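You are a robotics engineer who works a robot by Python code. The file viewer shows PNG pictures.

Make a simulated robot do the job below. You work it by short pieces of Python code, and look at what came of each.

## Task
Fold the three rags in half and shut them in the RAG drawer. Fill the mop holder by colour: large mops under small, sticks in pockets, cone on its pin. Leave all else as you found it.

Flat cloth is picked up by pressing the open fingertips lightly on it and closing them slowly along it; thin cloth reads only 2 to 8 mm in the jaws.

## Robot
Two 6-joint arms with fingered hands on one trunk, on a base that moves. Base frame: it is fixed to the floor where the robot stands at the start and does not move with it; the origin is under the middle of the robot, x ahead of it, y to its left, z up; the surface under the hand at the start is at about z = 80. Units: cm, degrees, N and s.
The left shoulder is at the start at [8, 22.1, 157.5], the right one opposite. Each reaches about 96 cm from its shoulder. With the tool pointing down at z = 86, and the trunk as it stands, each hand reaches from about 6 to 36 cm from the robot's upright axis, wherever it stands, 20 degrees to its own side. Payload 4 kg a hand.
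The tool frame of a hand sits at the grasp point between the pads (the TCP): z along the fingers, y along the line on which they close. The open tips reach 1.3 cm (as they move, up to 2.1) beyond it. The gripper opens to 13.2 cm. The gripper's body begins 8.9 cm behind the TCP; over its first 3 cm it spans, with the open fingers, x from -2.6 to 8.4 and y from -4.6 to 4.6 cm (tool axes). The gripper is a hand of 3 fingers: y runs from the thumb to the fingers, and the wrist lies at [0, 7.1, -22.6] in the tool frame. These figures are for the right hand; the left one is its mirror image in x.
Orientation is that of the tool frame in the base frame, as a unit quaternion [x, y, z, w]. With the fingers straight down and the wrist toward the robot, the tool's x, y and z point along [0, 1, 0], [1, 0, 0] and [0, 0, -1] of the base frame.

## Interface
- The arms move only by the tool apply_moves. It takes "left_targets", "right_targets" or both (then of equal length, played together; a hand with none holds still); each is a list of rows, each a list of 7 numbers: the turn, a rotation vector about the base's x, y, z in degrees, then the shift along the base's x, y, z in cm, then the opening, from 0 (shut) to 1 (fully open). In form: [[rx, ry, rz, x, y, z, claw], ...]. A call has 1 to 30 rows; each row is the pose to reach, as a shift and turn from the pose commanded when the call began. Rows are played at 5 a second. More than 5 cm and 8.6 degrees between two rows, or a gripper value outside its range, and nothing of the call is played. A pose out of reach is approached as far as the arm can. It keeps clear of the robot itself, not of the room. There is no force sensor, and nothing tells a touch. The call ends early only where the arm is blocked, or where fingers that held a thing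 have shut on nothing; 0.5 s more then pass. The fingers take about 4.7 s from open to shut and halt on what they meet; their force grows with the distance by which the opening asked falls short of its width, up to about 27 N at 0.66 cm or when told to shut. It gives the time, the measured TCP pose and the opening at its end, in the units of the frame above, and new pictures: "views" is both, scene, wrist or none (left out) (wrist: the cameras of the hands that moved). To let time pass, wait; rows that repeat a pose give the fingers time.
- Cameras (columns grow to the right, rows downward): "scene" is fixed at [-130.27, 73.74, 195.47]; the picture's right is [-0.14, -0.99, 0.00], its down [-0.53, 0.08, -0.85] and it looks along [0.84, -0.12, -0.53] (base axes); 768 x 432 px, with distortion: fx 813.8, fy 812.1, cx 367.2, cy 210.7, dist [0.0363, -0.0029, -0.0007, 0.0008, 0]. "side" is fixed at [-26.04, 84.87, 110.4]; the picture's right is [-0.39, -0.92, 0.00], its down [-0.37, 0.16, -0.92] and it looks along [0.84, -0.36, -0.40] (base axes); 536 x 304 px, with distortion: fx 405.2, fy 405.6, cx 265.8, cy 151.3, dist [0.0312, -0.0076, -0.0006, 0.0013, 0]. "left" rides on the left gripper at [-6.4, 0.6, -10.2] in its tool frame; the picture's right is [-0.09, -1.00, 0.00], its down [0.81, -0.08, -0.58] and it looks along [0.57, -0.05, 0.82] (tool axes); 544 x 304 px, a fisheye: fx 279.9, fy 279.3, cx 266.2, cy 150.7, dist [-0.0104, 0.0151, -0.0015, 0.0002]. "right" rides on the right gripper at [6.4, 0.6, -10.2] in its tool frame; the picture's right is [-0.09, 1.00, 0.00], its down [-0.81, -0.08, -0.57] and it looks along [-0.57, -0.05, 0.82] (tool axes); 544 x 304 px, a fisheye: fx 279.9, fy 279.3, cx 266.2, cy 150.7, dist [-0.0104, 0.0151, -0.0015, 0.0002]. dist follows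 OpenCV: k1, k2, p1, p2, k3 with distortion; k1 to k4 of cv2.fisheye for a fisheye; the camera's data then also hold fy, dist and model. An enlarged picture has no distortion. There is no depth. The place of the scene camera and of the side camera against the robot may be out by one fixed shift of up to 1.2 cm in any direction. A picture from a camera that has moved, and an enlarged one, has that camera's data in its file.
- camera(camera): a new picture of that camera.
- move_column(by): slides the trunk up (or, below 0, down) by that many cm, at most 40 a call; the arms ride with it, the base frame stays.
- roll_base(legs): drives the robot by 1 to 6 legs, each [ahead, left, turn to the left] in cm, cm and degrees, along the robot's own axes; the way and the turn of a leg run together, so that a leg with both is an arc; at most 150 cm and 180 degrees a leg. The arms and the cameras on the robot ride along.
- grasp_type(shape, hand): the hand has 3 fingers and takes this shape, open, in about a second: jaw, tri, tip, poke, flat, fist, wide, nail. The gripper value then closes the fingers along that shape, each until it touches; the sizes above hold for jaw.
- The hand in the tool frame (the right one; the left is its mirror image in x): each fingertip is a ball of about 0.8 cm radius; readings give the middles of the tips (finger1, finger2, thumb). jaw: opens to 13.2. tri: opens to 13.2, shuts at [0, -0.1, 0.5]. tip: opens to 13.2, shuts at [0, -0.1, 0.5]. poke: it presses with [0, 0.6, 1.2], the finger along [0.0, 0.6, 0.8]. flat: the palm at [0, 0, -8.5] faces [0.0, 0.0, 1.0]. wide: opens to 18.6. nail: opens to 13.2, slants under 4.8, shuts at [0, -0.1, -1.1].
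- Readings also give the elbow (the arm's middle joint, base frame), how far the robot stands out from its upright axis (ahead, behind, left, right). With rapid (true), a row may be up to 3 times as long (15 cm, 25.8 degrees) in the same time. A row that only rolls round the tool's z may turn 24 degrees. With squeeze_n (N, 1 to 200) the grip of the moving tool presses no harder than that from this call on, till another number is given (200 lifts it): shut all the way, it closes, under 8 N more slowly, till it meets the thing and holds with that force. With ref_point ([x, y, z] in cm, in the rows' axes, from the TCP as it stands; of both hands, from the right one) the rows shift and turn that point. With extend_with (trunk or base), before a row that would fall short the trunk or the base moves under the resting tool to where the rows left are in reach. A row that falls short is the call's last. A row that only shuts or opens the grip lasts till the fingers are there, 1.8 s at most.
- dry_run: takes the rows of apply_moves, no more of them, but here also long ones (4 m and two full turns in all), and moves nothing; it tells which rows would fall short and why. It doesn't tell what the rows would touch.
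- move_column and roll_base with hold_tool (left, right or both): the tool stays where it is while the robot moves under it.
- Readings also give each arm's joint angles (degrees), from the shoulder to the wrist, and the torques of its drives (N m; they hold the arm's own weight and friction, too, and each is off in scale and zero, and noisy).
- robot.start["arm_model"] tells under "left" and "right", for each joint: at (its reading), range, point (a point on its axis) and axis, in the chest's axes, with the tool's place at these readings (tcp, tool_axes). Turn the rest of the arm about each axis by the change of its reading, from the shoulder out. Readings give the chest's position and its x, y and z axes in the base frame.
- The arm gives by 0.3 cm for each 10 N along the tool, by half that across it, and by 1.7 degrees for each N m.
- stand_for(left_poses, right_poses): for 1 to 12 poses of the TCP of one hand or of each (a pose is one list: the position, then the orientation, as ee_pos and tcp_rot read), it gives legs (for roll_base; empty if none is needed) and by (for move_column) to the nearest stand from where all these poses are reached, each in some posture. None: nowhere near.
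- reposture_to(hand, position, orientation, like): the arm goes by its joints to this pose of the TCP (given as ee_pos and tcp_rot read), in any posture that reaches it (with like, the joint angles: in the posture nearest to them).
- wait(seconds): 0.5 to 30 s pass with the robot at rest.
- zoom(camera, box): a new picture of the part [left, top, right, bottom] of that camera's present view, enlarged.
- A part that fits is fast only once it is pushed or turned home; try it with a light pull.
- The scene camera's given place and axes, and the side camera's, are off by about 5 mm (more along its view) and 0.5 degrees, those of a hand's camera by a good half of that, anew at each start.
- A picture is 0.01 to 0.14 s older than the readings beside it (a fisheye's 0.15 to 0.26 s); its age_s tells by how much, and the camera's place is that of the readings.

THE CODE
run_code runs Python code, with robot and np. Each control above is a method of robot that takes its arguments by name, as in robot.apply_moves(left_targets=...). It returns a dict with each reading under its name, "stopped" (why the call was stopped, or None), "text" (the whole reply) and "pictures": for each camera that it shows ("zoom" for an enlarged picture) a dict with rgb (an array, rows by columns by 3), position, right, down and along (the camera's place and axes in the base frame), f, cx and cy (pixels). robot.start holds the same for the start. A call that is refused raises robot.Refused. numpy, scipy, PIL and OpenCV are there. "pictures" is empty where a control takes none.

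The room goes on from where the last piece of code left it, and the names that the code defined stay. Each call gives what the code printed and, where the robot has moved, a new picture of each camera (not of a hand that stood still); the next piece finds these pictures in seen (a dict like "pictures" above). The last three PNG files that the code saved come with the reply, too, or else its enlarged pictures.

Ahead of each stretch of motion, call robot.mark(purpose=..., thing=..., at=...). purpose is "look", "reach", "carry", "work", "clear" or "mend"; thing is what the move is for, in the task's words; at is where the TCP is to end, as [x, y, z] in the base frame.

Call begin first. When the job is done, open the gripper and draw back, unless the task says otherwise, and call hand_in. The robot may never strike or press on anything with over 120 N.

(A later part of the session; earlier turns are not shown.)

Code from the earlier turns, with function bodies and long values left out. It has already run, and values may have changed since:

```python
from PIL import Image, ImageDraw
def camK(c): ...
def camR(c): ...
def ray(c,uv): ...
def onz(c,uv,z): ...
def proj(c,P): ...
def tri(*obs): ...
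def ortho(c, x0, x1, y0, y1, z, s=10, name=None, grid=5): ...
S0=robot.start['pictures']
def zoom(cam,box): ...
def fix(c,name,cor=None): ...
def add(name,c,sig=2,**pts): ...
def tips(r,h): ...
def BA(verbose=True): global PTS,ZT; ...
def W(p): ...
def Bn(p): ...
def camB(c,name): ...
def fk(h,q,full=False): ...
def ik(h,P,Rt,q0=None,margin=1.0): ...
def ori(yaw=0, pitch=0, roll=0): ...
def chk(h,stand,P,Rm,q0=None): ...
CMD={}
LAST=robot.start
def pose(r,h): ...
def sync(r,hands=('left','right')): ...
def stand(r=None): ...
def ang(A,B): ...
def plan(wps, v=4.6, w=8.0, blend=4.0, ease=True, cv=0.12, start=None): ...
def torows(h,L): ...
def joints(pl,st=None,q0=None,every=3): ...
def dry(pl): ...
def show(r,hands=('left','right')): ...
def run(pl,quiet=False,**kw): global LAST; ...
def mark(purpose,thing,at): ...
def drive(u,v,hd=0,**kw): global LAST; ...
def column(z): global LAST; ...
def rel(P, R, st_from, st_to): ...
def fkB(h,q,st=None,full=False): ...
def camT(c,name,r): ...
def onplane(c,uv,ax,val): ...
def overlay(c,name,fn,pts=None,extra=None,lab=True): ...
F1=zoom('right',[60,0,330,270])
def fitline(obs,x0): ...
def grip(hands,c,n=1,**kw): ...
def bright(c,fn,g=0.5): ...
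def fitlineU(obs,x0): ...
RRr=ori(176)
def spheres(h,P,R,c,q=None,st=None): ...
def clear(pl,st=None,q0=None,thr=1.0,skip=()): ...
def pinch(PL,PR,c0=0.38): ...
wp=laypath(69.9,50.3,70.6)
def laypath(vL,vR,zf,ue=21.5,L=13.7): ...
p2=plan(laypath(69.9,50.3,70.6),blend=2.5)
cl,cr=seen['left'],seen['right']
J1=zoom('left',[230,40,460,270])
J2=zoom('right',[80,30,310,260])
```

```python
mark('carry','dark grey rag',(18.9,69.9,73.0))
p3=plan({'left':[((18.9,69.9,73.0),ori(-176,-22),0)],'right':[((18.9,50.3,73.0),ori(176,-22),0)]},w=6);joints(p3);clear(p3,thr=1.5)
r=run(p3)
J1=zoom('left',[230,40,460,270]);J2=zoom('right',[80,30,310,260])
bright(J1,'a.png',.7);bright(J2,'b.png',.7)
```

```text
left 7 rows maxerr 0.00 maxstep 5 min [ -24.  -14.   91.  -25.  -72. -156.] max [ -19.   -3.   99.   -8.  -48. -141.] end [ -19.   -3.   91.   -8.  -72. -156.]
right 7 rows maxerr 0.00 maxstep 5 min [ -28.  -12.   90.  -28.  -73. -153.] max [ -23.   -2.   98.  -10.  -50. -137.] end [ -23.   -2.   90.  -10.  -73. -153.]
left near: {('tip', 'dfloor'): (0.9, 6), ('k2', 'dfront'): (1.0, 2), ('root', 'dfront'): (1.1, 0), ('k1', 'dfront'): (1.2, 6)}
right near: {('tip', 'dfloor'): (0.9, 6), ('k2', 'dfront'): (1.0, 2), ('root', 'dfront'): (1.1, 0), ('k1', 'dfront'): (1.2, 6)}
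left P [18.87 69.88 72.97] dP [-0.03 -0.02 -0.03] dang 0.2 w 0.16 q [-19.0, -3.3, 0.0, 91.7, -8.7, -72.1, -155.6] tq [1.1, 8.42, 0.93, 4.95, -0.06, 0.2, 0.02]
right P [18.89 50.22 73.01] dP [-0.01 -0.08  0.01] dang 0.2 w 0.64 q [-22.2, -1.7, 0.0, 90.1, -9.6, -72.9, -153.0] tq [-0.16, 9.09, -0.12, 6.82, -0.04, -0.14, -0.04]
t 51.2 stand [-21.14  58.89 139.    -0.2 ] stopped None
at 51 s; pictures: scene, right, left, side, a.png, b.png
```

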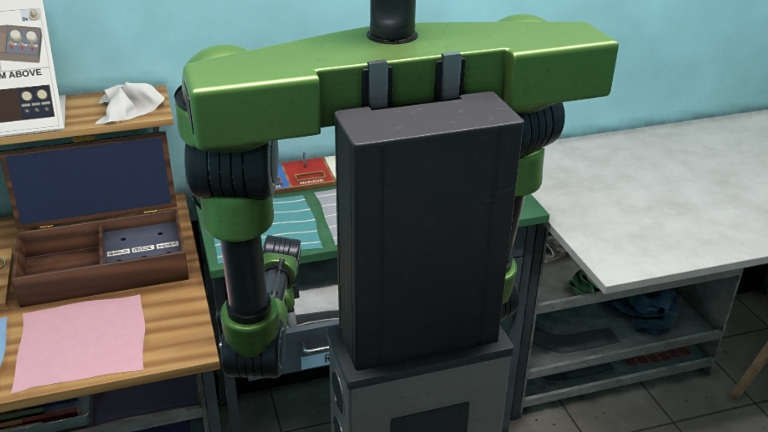

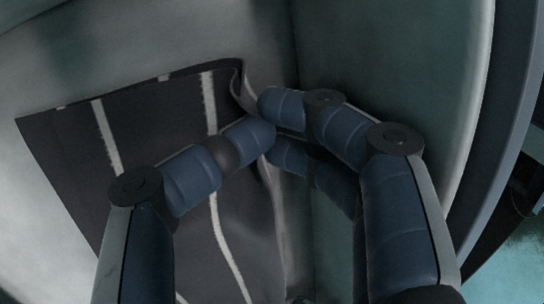

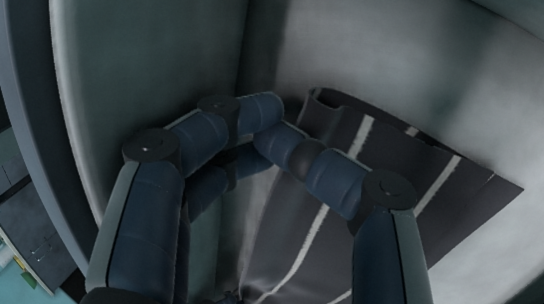

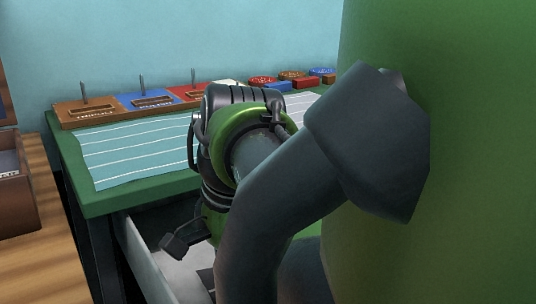

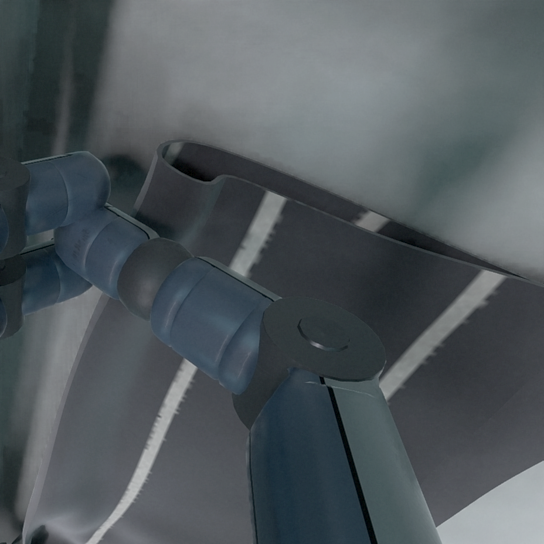

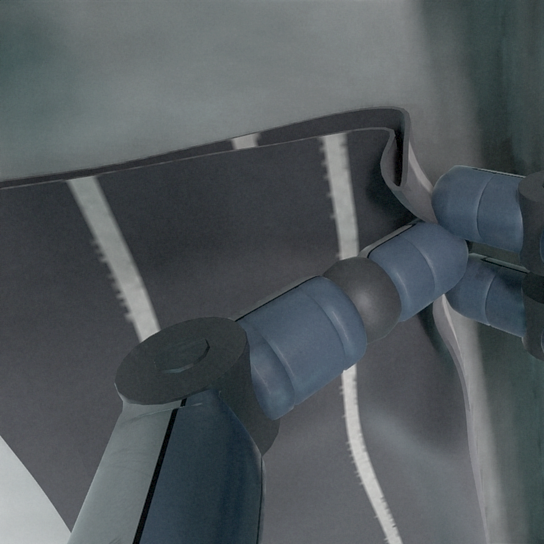

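```python
mark('clear','dark grey rag',(24.5,69.3,74.6))
p=plan({'left':[((19.1,69.9,73.6),None,0.2),((21.5,69.7,75.2),ori(-176,-14),0.3),((24.5,69.3,74.6),ori(-176,-10),0.3)],
        'right':[((19.1,50.3,73.6),None,0.2),((21.5,50.3,75.2),ori(176,-14),0.3),((23.7,50.3,74.6),ori(176,-10),0.3)]},v=2,cv=0.05,blend=1.5);joints(p);clear(p,thr=1.5)
r=run(p)
J1=zoom('left',[150,30,470,304]);J2=zoom('right',[70,30,390,304])
bright(J1,'a.png',.7);bright(J2,'b.png',.7)
```

```text
left 10 rows maxerr 0.00 maxstep 2 min [ -19.   -4.   92.  -13.  -73. -157.] max [ -19.   -2.   96.   -8.  -64. -154.] end [ -19.   -2.   93.  -13.  -64. -154.]
right 10 rows maxerr 0.00 maxstep 2 min [ -23.   -3.   90.  -15.  -74. -153.] max [ -22.   -1.   94.   -9.  -64. -151.] end [ -23.   -2.   93.  -15.  -64. -151.]
left near: {('k1', 'dfront'): (1.0, 3), ('k2', 'dfront'): (0.9, 2), ('tip', 'dfloor'): (0.9, 0)}
right near: {('k1', 'dfront'): (1.0, 3), ('k2', 'dfront'): (0.9, 2), ('tip', 'dfloor'): (0.9, 0)}
left P [24.48 69.24 74.53] dP [-0.02 -0.06 -0.07] dang 0.2 w 3.93 q [-19.7, -2.1, 0.0, 92.9, -13.9, -63.6, -153.1] tq [-0.12, 8.75, 0.52, 5.67, -0.32, 0.37, 0.07]
right P [23.72 50.27 74.63] dP [ 0.02 -0.03  0.03] dang 0.2 w 3.84 q [-22.2, -2.2, 0.0, 93.1, -14.6, -64.3, -151.0] tq [-0.37, 9.14, -0.02, 7.37, -0.2, 0.34, 0.03]
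t 53.7 stand [-21.14  58.89 139.    -0.2 ] stopped None
at 54 s; pictures: scene, right, left, side, a.png, b.png
```

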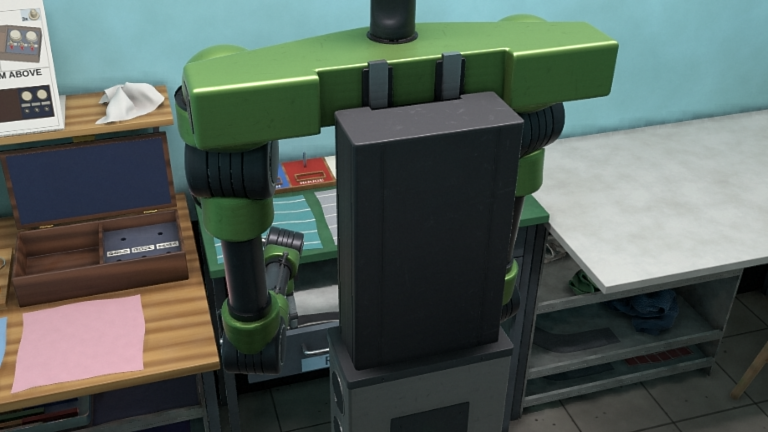

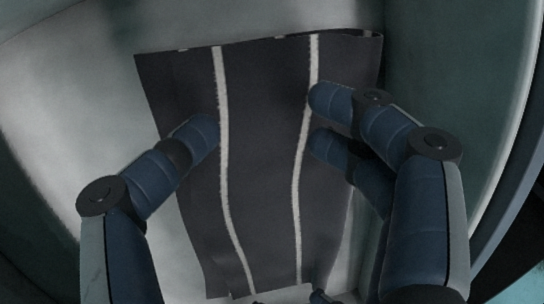

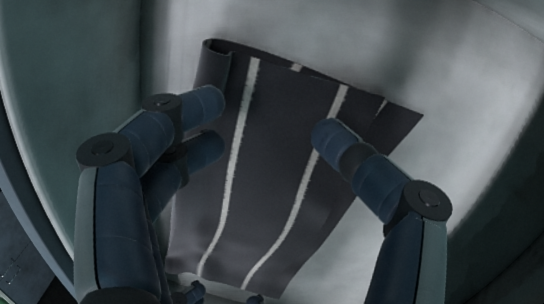

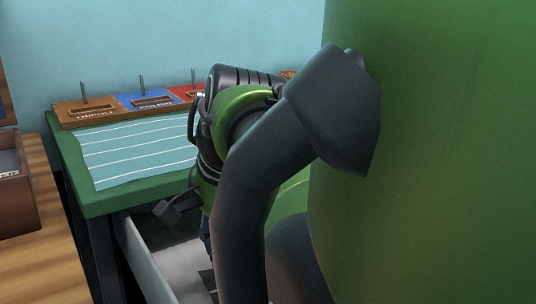

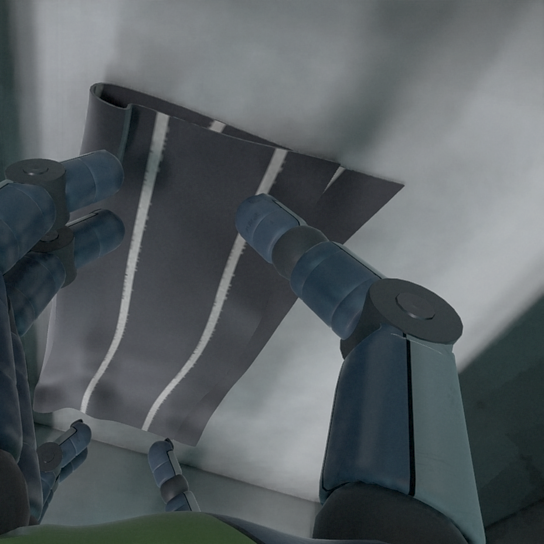

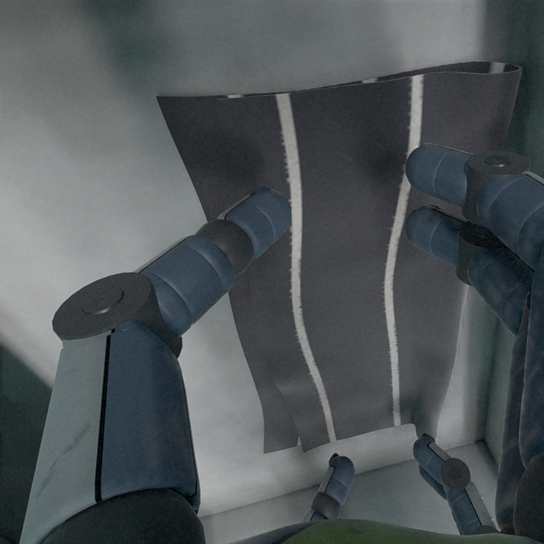

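```python
jl,jr=camB(J1,'left'),camB(J2,'right')
print('LL',tri((jl,(404,185)),(jr,(264,452))),'LR',tri((jl,(195,446)),(jr,(157,97))))
print('stripe ends',tri((jl,(281,150)),(jr,(333,442))),tri((jl,(146,430)),(jr,(283,94))))
a=ortho(jl,13,35,60,76,70.85,20,None,grid=1);b=ortho(jr,13,35,44,60,70.85,20,None,grid=1)
Image.fromarray((255*(np.hstack([a,b])/255.)**.7).astype('u1')).save('a.png')
for h in ['left','right']: print(Bn(tips(LAST,h)))
```

```text
LL (array([32.8 , 70.64, 70.63]), [0.01, 0.01]) LR (array([29.11, 46.3 , 70.58]), [0.1, 0.1])
stripe ends (array([27.73, 71.06, 70.99]), [0.08, 0.08]) (array([24.96, 47.05, 70.69]), [0.01, 0.01])
[[21.59 70.24 74.57]
 [21.72 67.83 74.37]
 [27.3  69.49 73.63]]
[[20.73 49.23 74.55]
 [21.01 51.65 74.61]
 [26.47 50.08 73.77]]
at 54 s; pictures: a.png
```

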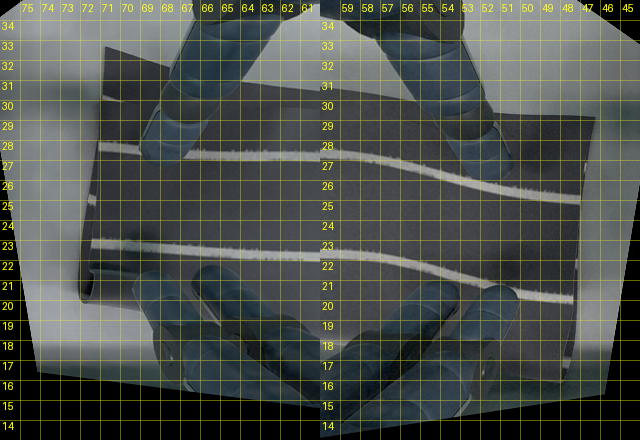

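```python
mark('work','dark grey rag',(28.0,69.0,72.35))
p=plan({'left':[((25.5,69.0,73.2),None,None,1.2),((25.5,69.0,72.3),None,None,0.5),((28.0,68.8,72.3),None,None,0.6)],
        'right':[((23.5,50.0,73.2),None,None,1.2),((23.5,50.0,72.25),None,None,0.5),((25.5,50.0,72.25),None,None,0.6)]},blend=0);clear(p,thr=1.5)
r=run(p)
J1=zoom('left',[150,30,470,304]);J2=zoom('right',[70,30,390,304])
jl,jr=camB(J1,'left'),camB(J2,'right')
a=ortho(jl,13,37,60,76,70.75,20,None,grid=1);b=ortho(jr,13,37,44,60,70.75,20,None,grid=1)
Image.fromarray((255*(np.hstack([a,b])/255.)**.7).astype('u1')).save('c.png')
bright(J1,'a.png',.7);bright(J2,'b.png',.7)
```

```text
left near: {('tip', 'dfloor'): (-0.0, 9), ('body', 'top'): (1.4, 9)}
right near: {('tip', 'dfloor'): (-0.1, 4), ('cam', 'dR'): (1.1, 4)}
left P [28.06 68.7  72.54] dP [ 0.06 -0.1   0.24] dang 0.7 w 3.84 q [-18.7, 3.7, 0.0, 82.8, -14.1, -58.8, -153.0] tq [0.87, 8.72, 0.55, 3.2, -0.28, 0.2, -0.01]
right P [25.48 49.94 72.5 ] dP [-0.02 -0.06  0.25] dang 0.4 w 3.98 q [-20.7, 0.5, 0.0, 86.4, -14.6, -59.8, -151.3] tq [0.19, 7.54, 0.0, 5.12, -0.18, 0.16, -0.06]
t 56.3 stand [-21.14  58.89 139.01  -0.2 ] stopped None
at 56 s; pictures: scene, right, left, side, c.png, a.png, b.png
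```

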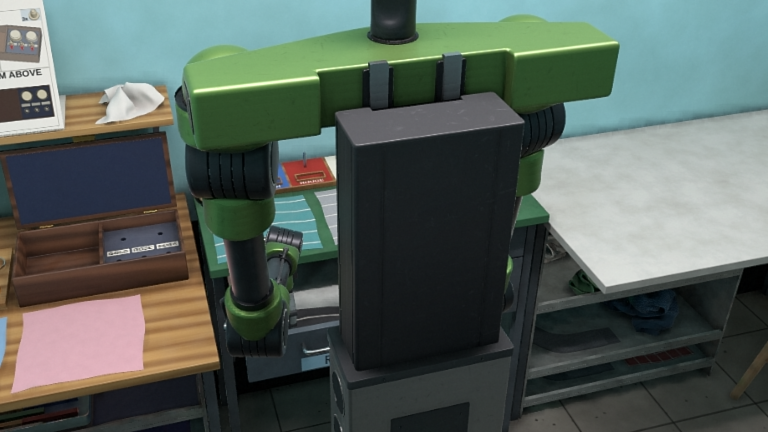

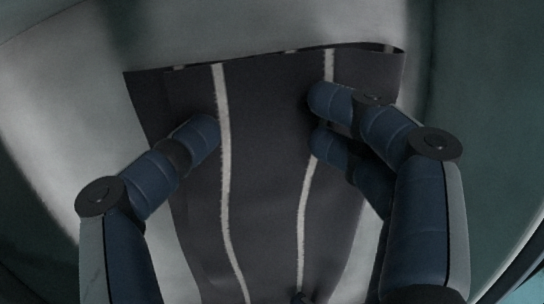

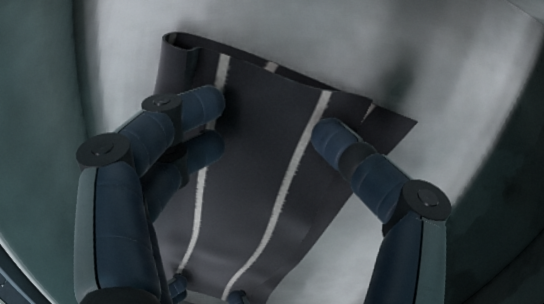

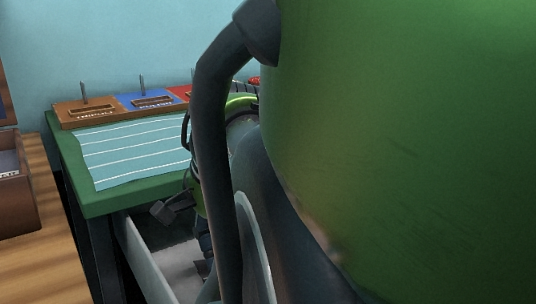

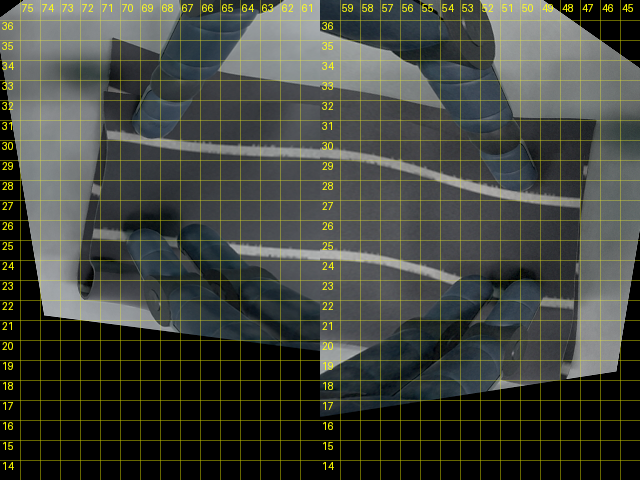

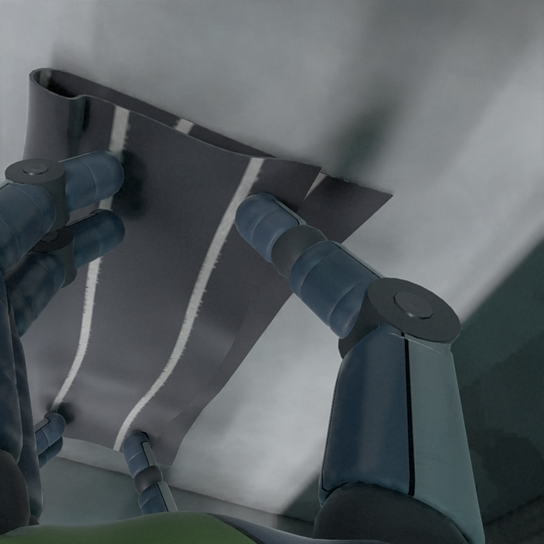

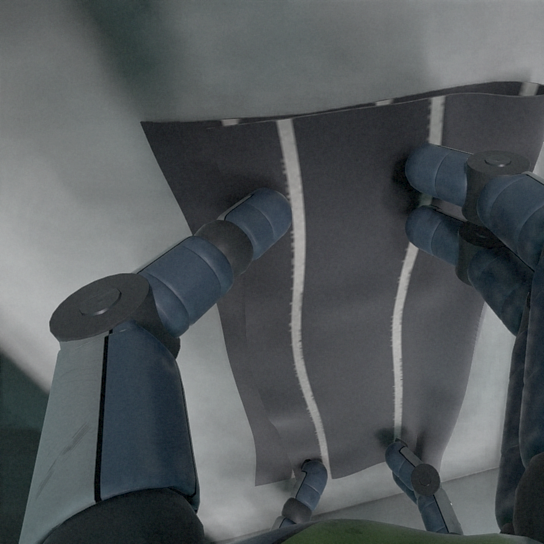

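```python
a=ortho(camB(S0['side'],'side'),34,66,52,85,84.15,14,None,grid=2);b=ortho(camB(F1,'right'),34,66,25,58,84.15,14,None,grid=2)
Image.fromarray(np.hstack([a,b])).save('a.png')
RLt=ori(-169)
PLt=np.array([50.8,77.7,86.3]);PRt=np.array([50.1,58.7,86.3])
p=plan({'left':[((27.0,68.9,76),None,0.32,2.5),((27,70,91),ori(-174,-3),0.45),(PLt+[-2,-.5,6.5],RLt,0.48),(PLt,RLt,0.48,2.5)],
        'right':[((25.2,50.0,76),None,0.32,2.5),((26,51,91),ori(176,-3),0.45),(PRt+[-2,-.5,6.5],RRr,0.48),(PRt,RRr,0.48,2.5)]},blend=5)
joints(p);clear(p,thr=2);dry(p)
```

```text
left 15 rows maxerr 0.00 maxstep 8 min [ -19.   -0.   65.  -14.  -82. -163.] max [  -4.   31.  114.  -11.  -58. -154.] end [  -4.   31.   65.  -12.  -58. -161.]
right 15 rows maxerr 0.00 maxstep 9 min [ -24.   -1.   53.  -20.  -83. -156.] max [ -21.   38.  113.  -14.  -56. -148.] end [ -22.   38.   53.  -20.  -56. -148.]
left near: {('tip', 'dfloor'): (1.2, 0), ('body', 'top'): (1.8, 0), ('k2', 'top'): (1.9, 2), ('tip', 'top'): (1.0, 14)}
right near: {('tip', 'dfloor'): (1.2, 0), ('tip', 'top'): (1.0, 14)}
every row is in reach
left fingertips at the last pose, as now bent (base frame): [[34.8, 84.8, 85.8], [35.7, 82.6, 85.7], [40.6, 85.7, 85.9]]
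right fingertips at the last pose, as now bent (base frame): [[37.5, 64.4, 85.8], [37.4, 66.8, 85.8], [43.1, 66.1, 85.9]]
at 56 s; pictures: scene, side, a.png
```

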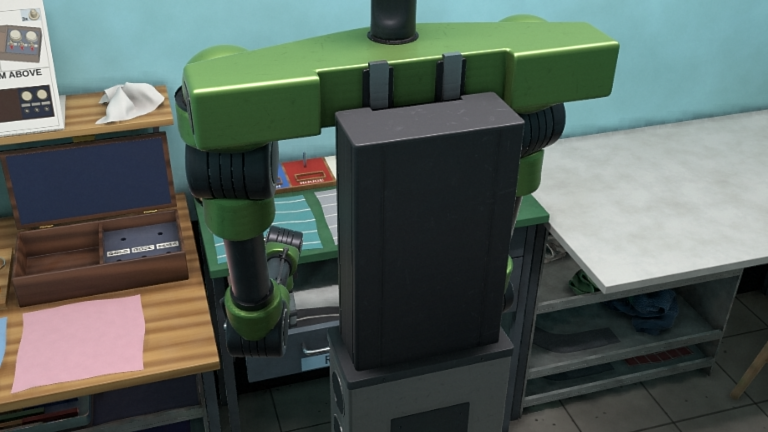

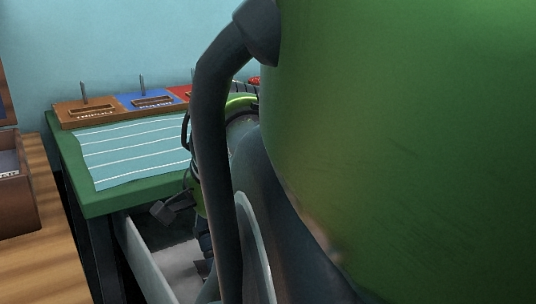

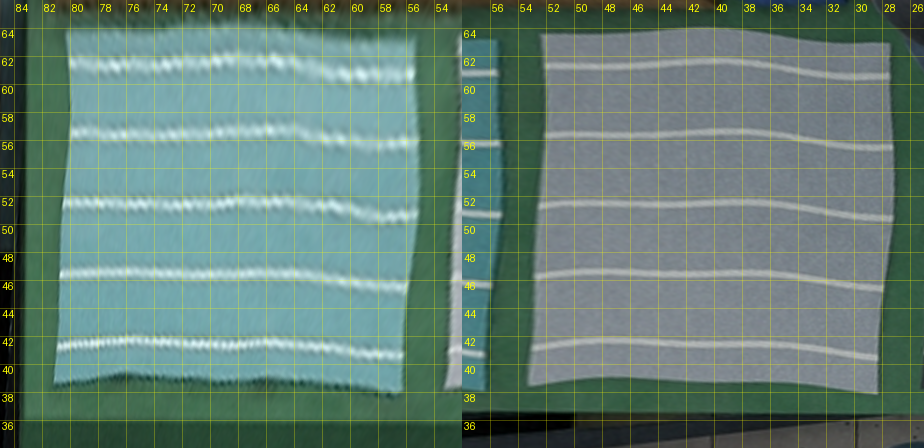

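```python
mark('reach','teal rag',PLt)
p=plan({'left':[((28.0,68.8,73.8),None,0.3,1.6),((27.0,69.2,78),None,0.34,3.5),((27,70,91),ori(-174,-3),0.45),(PLt+[-2,-.5,6.5],RLt,0.48),(PLt,RLt,0.48,2.5)],
        'right':[((25.5,50.0,73.8),None,0.3,1.6),((25.3,50.2,78),None,0.34,3.5),((26,51,91),ori(176,-3),0.45),(PRt+[-2,-.5,6.5],RRr,0.48),(PRt,RRr,0.48,2.5)]},blend=5)
clear(p,thr=1.5)
r=run(p)
cl,cr=[robot.camera(camera=k)['pictures'][k] for k in ('left','right')]
a=ortho(camB(cl,'left'),35,66,68,84,ZT,16,None,grid=2);b=ortho(camB(cr,'right'),35,66,53,69,ZT,16,None,grid=2)
Image.fromarray(np.hstack([a,b])).save('a.png')
for h in ['left','right']: print(Bn(tips(LAST,h)))
```

```text
left near: {('tip', 'dfloor'): (0.8, 0), ('body', 'top'): (1.4, 0), ('tip', 'top'): (1.0, 14)}
right near: {('tip', 'dfloor'): (0.8, 0), ('tip', 'top'): (1.0, 14)}
left P [50.83 77.54 86.3 ] dP [ 0.03 -0.16 -0.  ] dang 0.2 w 6.21 q [-4.9, 31.0, 0.0, 65.8, -12.1, -58.4, -161.2] tq [0.44, 20.27, 0.91, 5.98, -0.13, 0.45, 0.07]
right P [50.05 58.64 86.25] dP [-0.05 -0.06 -0.05] dang 0.2 w 6.26 q [-21.8, 37.6, 0.0, 54.4, -19.6, -56.3, -148.7] tq [-0.18, 21.67, -0.02, 7.55, -0.17, 0.4, -0.02]
t 60.7 stand [-21.14  58.89 139.    -0.2 ] stopped None
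[[46.78 77.97 85.76]
 [47.24 75.58 85.85]
 [54.74 78.3  85.9 ]]
[[46.08 57.78 85.79]
 [46.19 60.13 85.75]
 [54.12 58.41 85.9 ]]
at 61 s; pictures: scene, right, left, side, a.png
```

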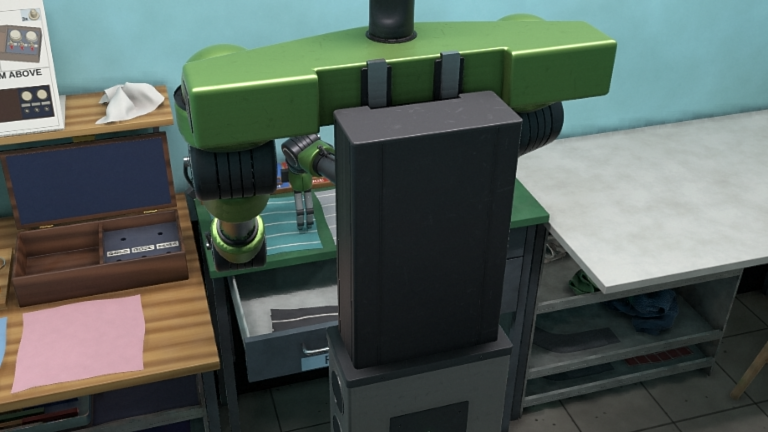

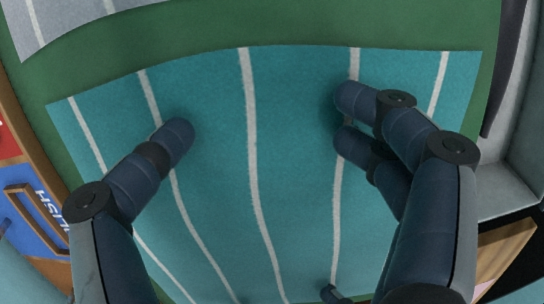

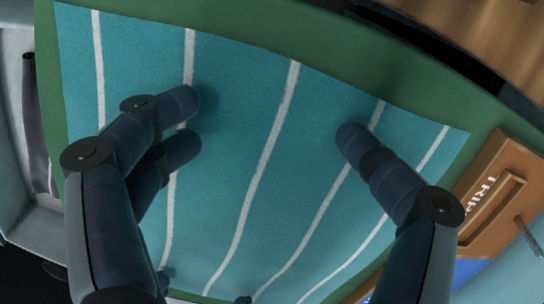

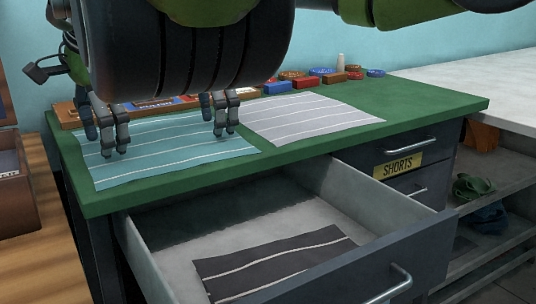

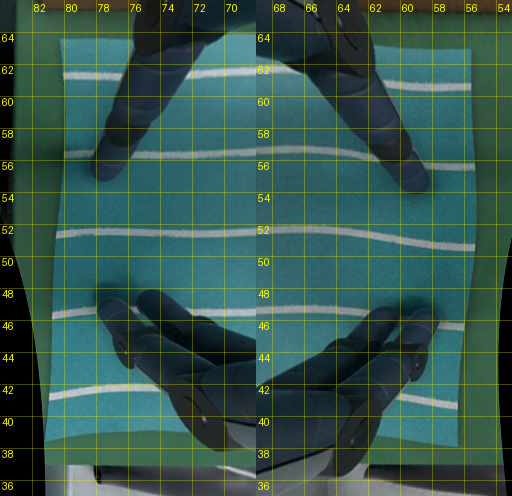

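```python
def pinch(PL,PR,yl,yr,c0=0.48,pt=-0.5,z=85.17):
    out={}
    for h,P,y in (('left',PL,yl),('right',PR,yr)):
        R=ori(y,pt);z0=CMD[h][0][2]
        L=[[np.array([P[0],P[1],zz]),R,c0] for zz in (z0*.45+z*.55,z0*.12+z*.88,z)]
        L+=[[np.array([P[0],P[1],z]),R,c] for c in np.linspace(c0,0,12)[1:]]
        out[h]=L+[L[-1]]
    return out
mark('work','teal rag',(50.8,77.7,85.17))
r=run(pinch(PLt,PRt,-169,176))
print(r['left_fingertips'],r['right_fingertips'])
J1=zoom('left',[170,40,380,220]);J2=zoom('right',[160,30,370,210])
cl,cr=[robot.camera(camera=k)['pictures'][k] for k in ('left','right')]
a=ortho(camB(cl,'left'),35,66,68,84,ZT,16,None,grid=2);b=ortho(camB(cr,'right'),35,66,53,69,ZT,16,None,grid=2)
Image.fromarray(np.hstack([a,b])).save('c.png');bright(J1,'a.png',.8);bright(J2,'b.png',.8)
```

```text
left P [50.84 77.56 85.32] dP [ 0.04 -0.14  0.15] dang 0.3 w 0.85 q [-4.8, 31.2, 0.0, 63.7, -12.2, -56.7, -161.0] tq [0.79, 18.29, 0.69, 4.49, -0.23, 0.18, 0.0]
right P [50.12 58.69 85.3 ] dP [ 0.02 -0.01  0.13] dang 0.2 w 0.92 q [-21.7, 38.6, 0.0, 51.2, -19.7, -54.5, -148.1] tq [0.21, 19.91, -0.09, 6.55, -0.18, 0.18, -0.02]
t 68.1 stand [-21.14  58.89 139.01  -0.2 ] stopped None
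[[-1.13, 0.59, 0.31], [1.16, 0.75, 0.32], [0.03, -0.44, -0.02]] [[1.15, 0.68, 0.23], [-1.16, 0.64, 0.33], [0.03, -0.44, -0.08]]
at 68 s; pictures: scene, right, left, side, c.png, a.png, b.png
```

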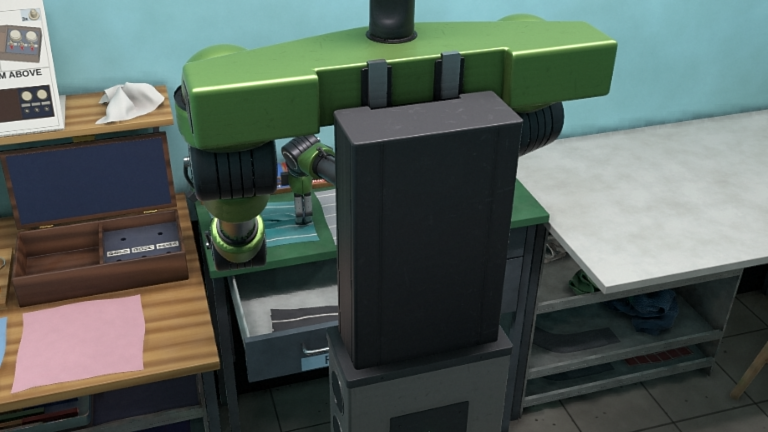

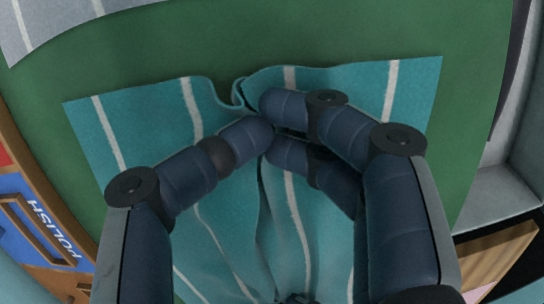

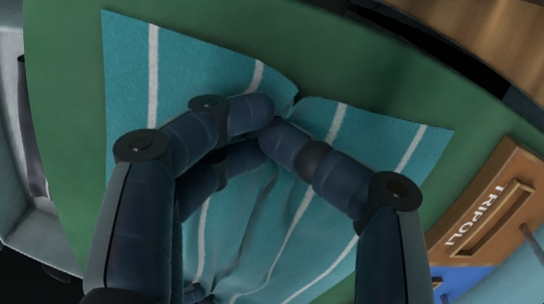

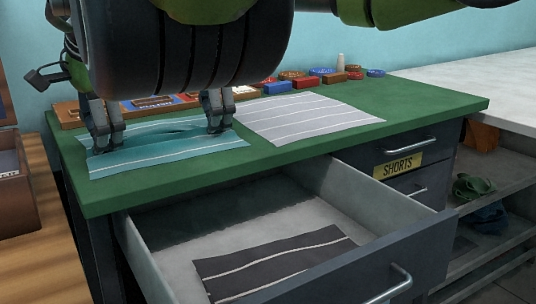

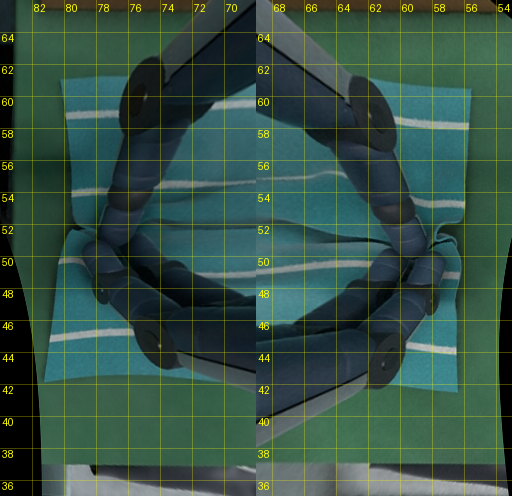

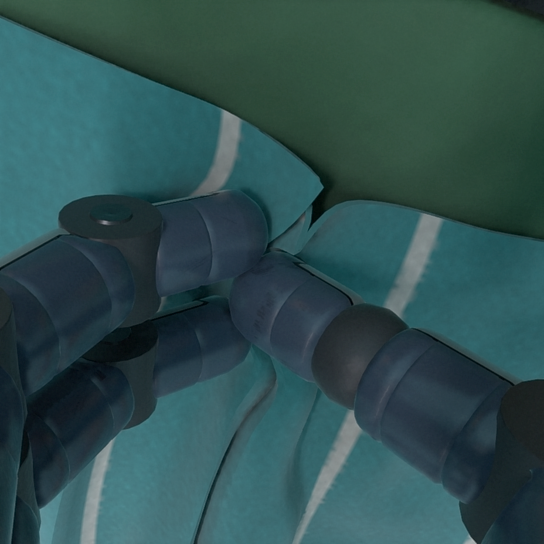

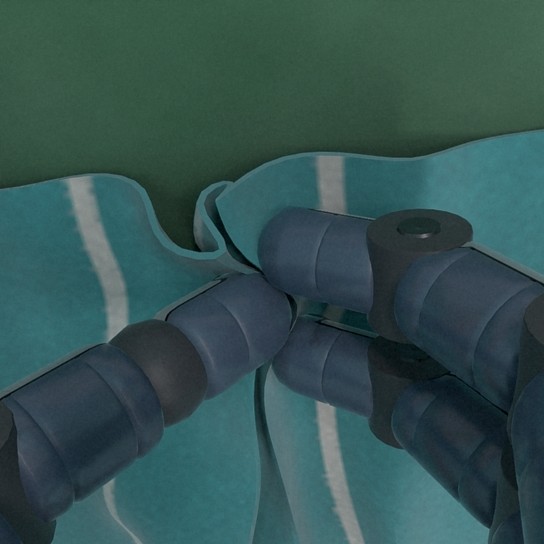

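```python
mark('work','teal rag',(49.5,77.0,100))
r=run(plan({'left':[((50.8,77.7,88.5),ori(-169),0,1.2),((49.5,77.0,100),ori(-171),0,2.5)],'right':[((50.1,58.7,88.5),RRr,0,1.2),((49.5,57.7,100),RRr,0,2.5)]}))
I2=zoom('side',[60,20,260,170])
J1=zoom('left',[170,0,380,220]);J2=zoom('right',[160,0,370,210])
```

```text
left P [49.51 76.79 99.98] dP [ 0.01 -0.21 -0.02] dang 0.3 w 0.25 q [-5.4, 33.2, 0.0, 85.4, -9.5, -79.4, -166.7] tq [1.49, 20.95, 0.6, 4.76, -0.68, 0.4, -0.16]
right P [49.5  57.66 99.96] dP [ 0.   -0.04 -0.04] dang 0.2 w 0.69 q [-21.1, 39.0, 0.0, 75.1, -16.2, -77.2, -156.8] tq [1.0, 22.3, -0.03, 7.11, -0.61, 0.24, -0.16]
t 70.5 stand [-21.14  58.89 139.    -0.2 ] stopped None
at 71 s; pictures: scene, right, left, side, 112_zoom.png, 113_zoom.png, 114_zoom.png
```

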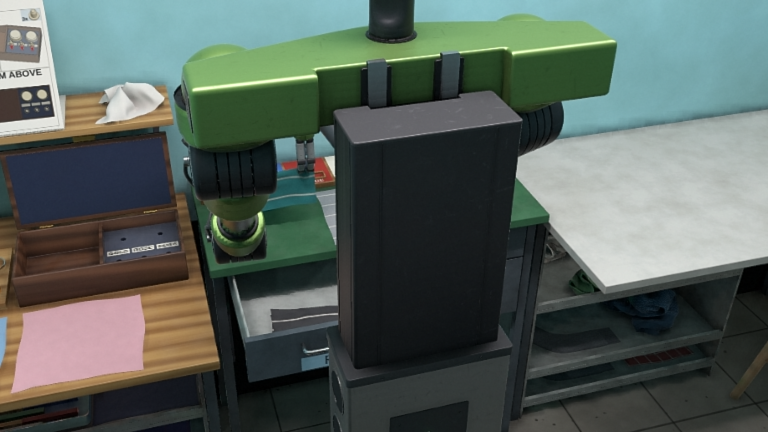

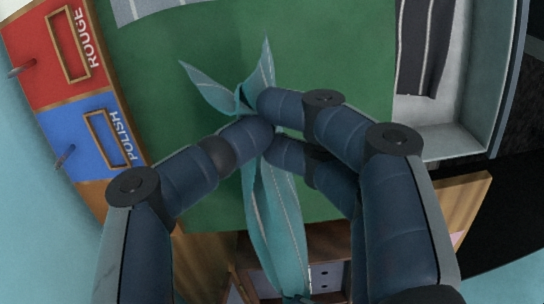

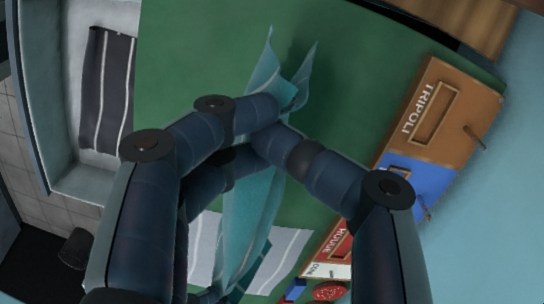

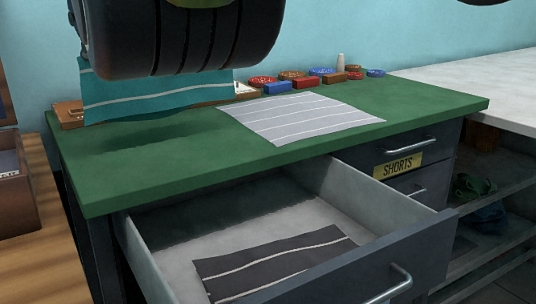

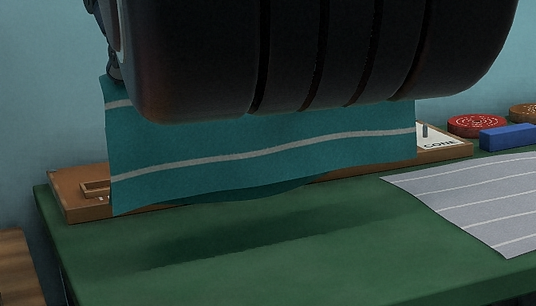

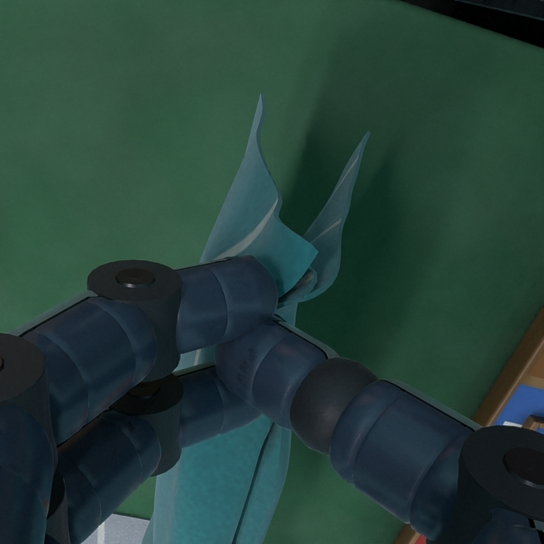

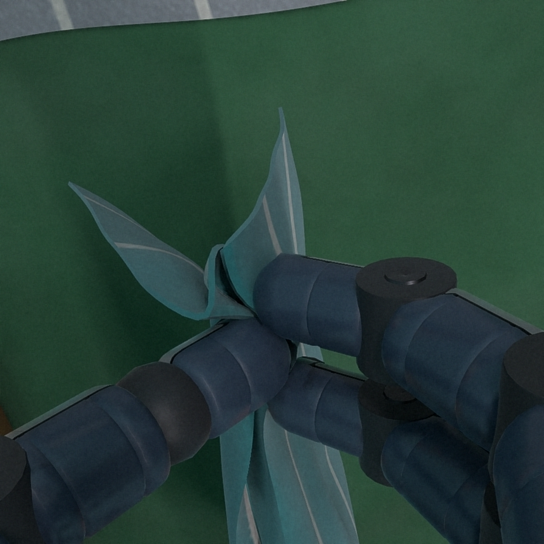

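```python
def laypath2(vL,vR,pts):
    return {'left':[((u,vL,z),ori(-176,p),0,v) for (u,z),p,v in pts],'right':[((u,vR,z),ori(176,p),0,v) for (u,z),p,v in pts]}
pts=[((35,99.5),3,3.2),((30.5,96.5),5,2.2),((30.9,83.8),8,2.6),((27.5,80.9),6,1.8),((23.2,77.2),-2,1.8),((19.8,73.9),-15,1.5)]
p2=plan(laypath2(69.6,50.3,pts),blend=2.5);joints(p2);clear(p2,thr=1.5)
mark('carry','teal rag',(19.8,69.6,73.9))
r=run(p2)
J1=zoom('left',[150,30,470,304]);J2=zoom('right',[70,30,390,304])
bright(J1,'a.png',.7);bright(J2,'b.png',.7)
```

```text
left 23 rows maxerr 0.00 maxstep 7 min [ -21.   -9.   89.  -20.  -87. -167.] max [  -6.   31.  120.   -9.  -57. -150.] end [ -20.   -6.   96.  -12.  -68. -154.]
right 23 rows maxerr 0.00 maxstep 9 min [ -25.   -7.   79.  -23.  -87. -161.] max [ -20.   36.  118.  -13.  -58. -147.] end [ -24.   -5.   95.  -13.  -68. -150.]
left near: {('k2', 'dfront'): (1.3, 22)}
right near: {('k2', 'dfront'): (1.3, 22)}
left P [28.23 69.45 81.62] dP [ 8.43 -0.15  7.72] dang 21.4 w 0.0 q [-20.8, -6.2, 0.0, 105.8, -20.8, -57.7, -150.3] tq [0.64, 8.31, 0.99, 5.71, -0.21, 0.57, 0.05]
right P [28.25 50.23 81.6 ] dP [ 8.45 -0.07  7.7 ] dang 21.8 w 0.69 q [-23.6, -5.2, 0.0, 104.7, -22.9, -58.1, -147.9] tq [-0.58, 8.31, -0.06, 7.71, -0.33, 0.58, 0.03]
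t 74.4 stand [-21.14  58.89 139.    -0.2 ] stopped stopped in row 16 (left hand): the held thing left the tool; the commanded pose is now the measured one
clock: 74.4
left_ee_pos: [16.89, 73.04, 81.62]
left_tcp_rot: [0.782, -0.62, 0.039, -0.04]
left_width: 0.0
left_shape: jaw
left_fingertips: [[-1.25, 0.46, 0.46], [1.15, 0.41, 0.44], [0.04, -0.32, 0.29]]
left_joint angles: [-20.8, -6.2, 0.0, 105.8, -20.8, -57.7, -150.3]
left_joint torques: [0.64, 8.31, 0.99, 5.71, -0.21, 0.57, 0.05]
left_elbow: [-26.2, 78.2, 101.3]
right_ee_pos: [19.95, 54.07, 81.6]
right_tcp_rot: [0.737, -0.673, 0.039, -0.045]
right_width: 0.69
right_shape: jaw
right_fingertips: 
Traceback (most recent call last):
  File "code47", line 7, in <module>
    r=run(p2)
  File "code11", line 79, in run
    show(r,pl.keys());print(r['text'][:500]);sync(r,pl.keys());raise RuntimeError('stopped: '+str(r['stopped']))
                                                               ^^^^^^^^^^^^^^^^^^^^^^^^^^^^^^^^^^^^^^^^^^^^^^^^^
RuntimeError: stopped: stopped in row 16 (left hand): the held thing left the tool; the commanded pose is now the measured one
at 74 s; pictures: scene, right, left, side
```

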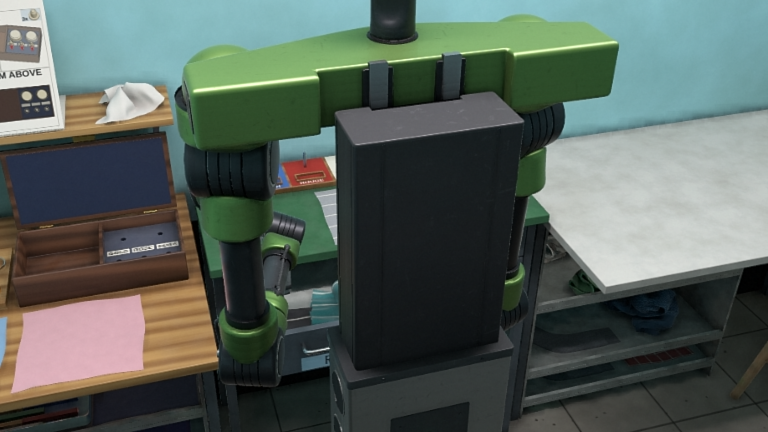

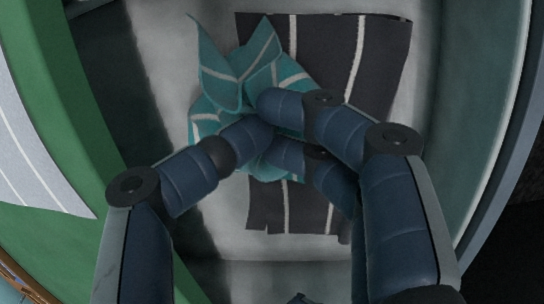

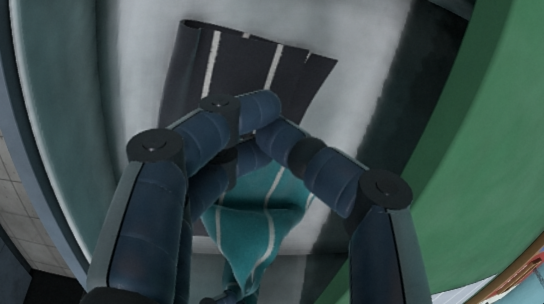

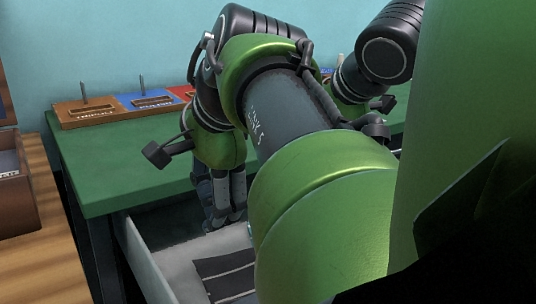

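```python
CMD['left'][2]=0;CMD['right'][2]=0
J1=zoom('left',[170,130,360,304]);J2=zoom('right',[160,0,360,200]);J3=zoom('scene',[260,260,360,340])
bright(J1,'a.png',.7);bright(J2,'b.png',.7);bright(J3,'c.png',.7)
```

```text
at 75 s; pictures: a.png, b.png, c.png
```

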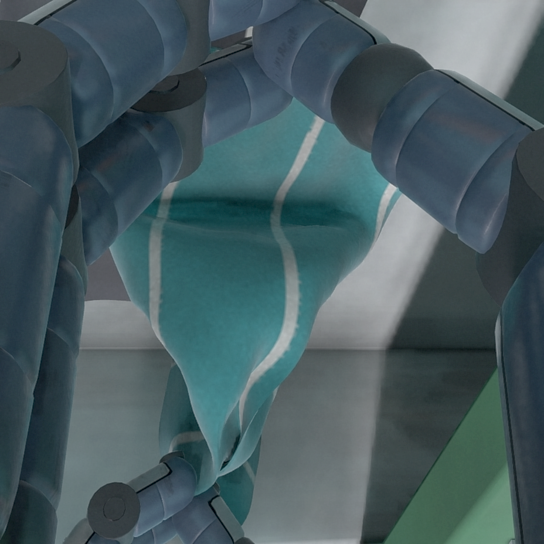

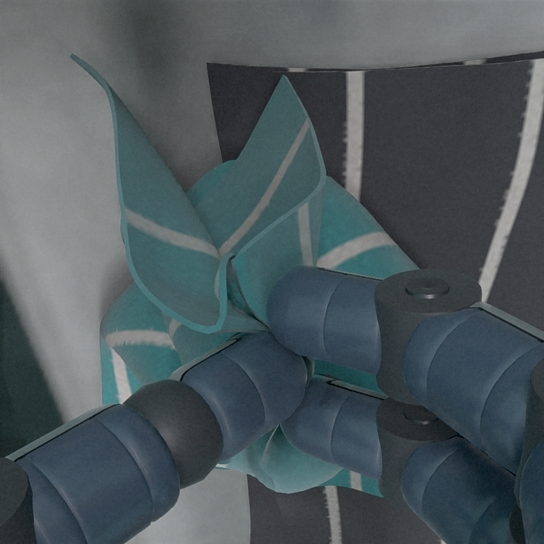

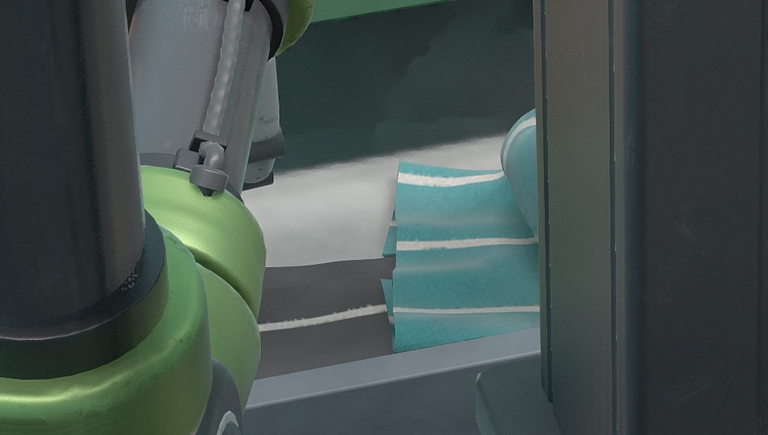

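```python
st=stand()
q=LAST['right_joint angles']
for P,y,pt in [((28.5,52,100),165,5),((36,60,112),125,25),((55,66,111),88,35),((55,66,111),88,25),((46,66,96),88,10),((50,66,87),88,0)]:
    q,e=chk('right',st,P,ori(y,pt),q);print(P,y,pt,q.round(),round(e,2))
for P,y,pt in [((26,76,92),-170,0),((28,84,96),-160,0),((30,92,97),-150,0)]:
    q,e=chk('left',st,P,ori(y,pt),LAST['left_joint angles']);print(P,y,pt,q.round(),round(e,2),fkB('left',q,st,True)[2][[3,5]])
```

```text
(28.5, 52, 100) 165 5 [ -28.    8.    0.  123.  -28.  -94. -148.] 0.0
(36, 60, 112) 125 25 [ -39.   28.    0.  111.  -59. -107. -113.] 0.0
(55, 66, 111) 88 35 [ -33.   55.    0.   56.  -52. -103.  -58.] 0.0
(55, 66, 111) 88 25 [ -32.   63.    0.   43.  -47. -106.  -61.] 0.0
(46, 66, 96) 88 10 [ -33.   52.    0.   43.  -39. -109.  -60.] 0.0
(50, 66, 87) 88 0 [-30.  62.   0.  12. -33. -91. -54.] 5.34
(26, 76, 92) -170 0 [ -11.   -5.    0.  123.  -13.  -81. -161.] 0.0 [[-12.16  80.84 101.37]
 [ 19.04  74.78 114.56]]
(28, 84, 96) -160 0 [   1.    1.    0.  125.  -12.  -87. -165.] 0.0 [[ -8.6   81.08 101.63]
 [ 21.36  81.59 118.56]]
(30, 92, 97) -150 0 [  12.    6.    0.  120.  -12.  -88. -165.] 0.0 [[ -5.25  82.57 102.22]
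 [ 23.88  88.47 119.56]]
at 75 s; pictures: none, as the robot has not moved
```

```python
p=plan({'right':[((28,55,89),ori(172,6),0,2.5),((28,59,99),ori(155,14),0,3),((30,61,109),ori(125,27),0,3),((35,63,112),ori(105,32),0,3)],
        'left':[((27,73,89),ori(-172,4),0.1),((26,80,94),ori(-165,3),0.25),((27,86,96),ori(-158,0),0.33),((28,88,97),ori(-155,0),0.35)]})
joints(p);clear(p,thr=2);dry(p)
```

```text
right 16 rows maxerr 0.68 maxstep 6 min [ -45.   -5.  106.  -66. -114. -146.] max [-25.  28. 119. -24. -61. -92.] end [ -44.   28.  107.  -66. -114.  -92.]
left 16 rows maxerr 0.00 maxstep 4 min [ -20.   -7.  108.  -20.  -89. -166.] max [   7.    2.  127.  -12.  -60. -151.] end [   7.    2.  125.  -12.  -89. -165.]
right near: {}
left near: {}
every row is in reach
left fingertips at the last pose, as now bent (base frame): [[12.8, 92.2, 96.5], [14.1, 90.2, 96.4], [14.1, 91.6, 96.8]]
right fingertips at the last pose, as now bent (base frame): [[23.7, 67.9, 111.0], [25.5, 68.8, 112.2], [24.8, 67.3, 112.0]]
at 75 s; pictures: scene, side
```

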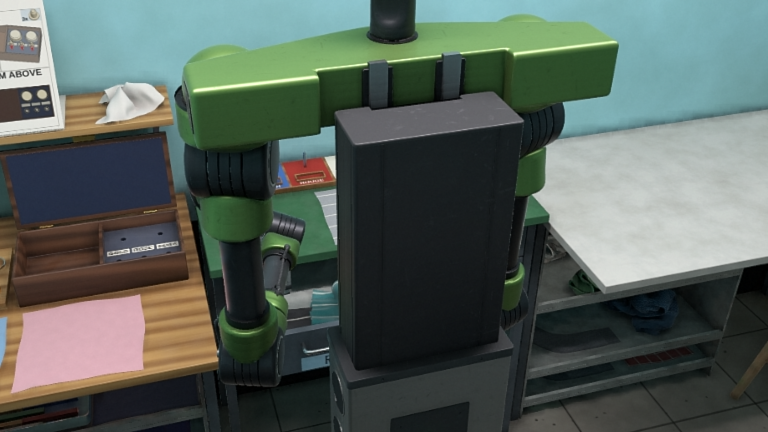

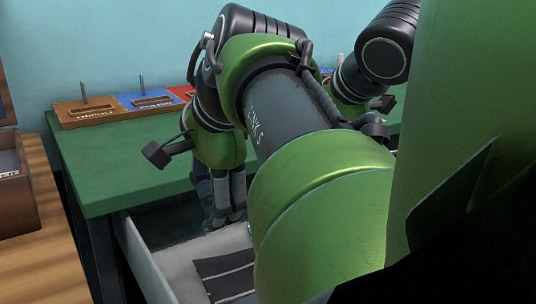

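```python
p=plan({'right':[((28,55,89),ori(172,6),0,2.5),((28,59,99),ori(155,15),0,3),((30,61,109),ori(128,29),0,3),((36,63,112),ori(108,35),0,3)],
        'left':[((27,73,89),ori(-172,4),0.1),((26,80,94),ori(-165,3),0.25),((27,86,96),ori(-158,0),0.33),((28,88,97),ori(-155,0),0.35)]})
joints(p)
mark('mend','teal rag',(36,63,112))
r=run(p)
J3=zoom('scene',[220,100,380,340])
```

```text
right 16 rows maxerr 0.00 maxstep 6 min [ -46.   -5.  106.  -67. -111. -146.] max [-25.  28. 120. -24. -61. -92.] end [ -44.   28.  107.  -67. -111.  -92.]
left 16 rows maxerr 0.00 maxstep 4 min [ -20.   -7.  108.  -20.  -89. -166.] max [   7.    2.  127.  -12.  -60. -151.] end [   7.    2.  125.  -12.  -89. -165.]
right P [ 36.06  63.05 112.02] dP [0.06 0.05 0.02] dang 0.2 w 0.64 q [-43.7, 27.7, 0.0, 107.9, -66.6, -110.6, -92.1] tq [-0.08, 17.69, -0.11, 5.52, -0.41, 0.61, 0.12]
left P [28.02 88.06 96.98] dP [ 0.02  0.06 -0.02] dang 0.1 w 4.42 q [6.3, 2.4, 0.0, 125.3, -12.1, -89.1, -165.3] tq [0.59, 10.64, 1.01, 4.72, -0.26, 0.48, -0.01]
t 78.4 stand [-21.14  58.89 139.    -0.2 ] stopped None
at 79 s; pictures: scene, right, left, side, 124_zoom.png
```

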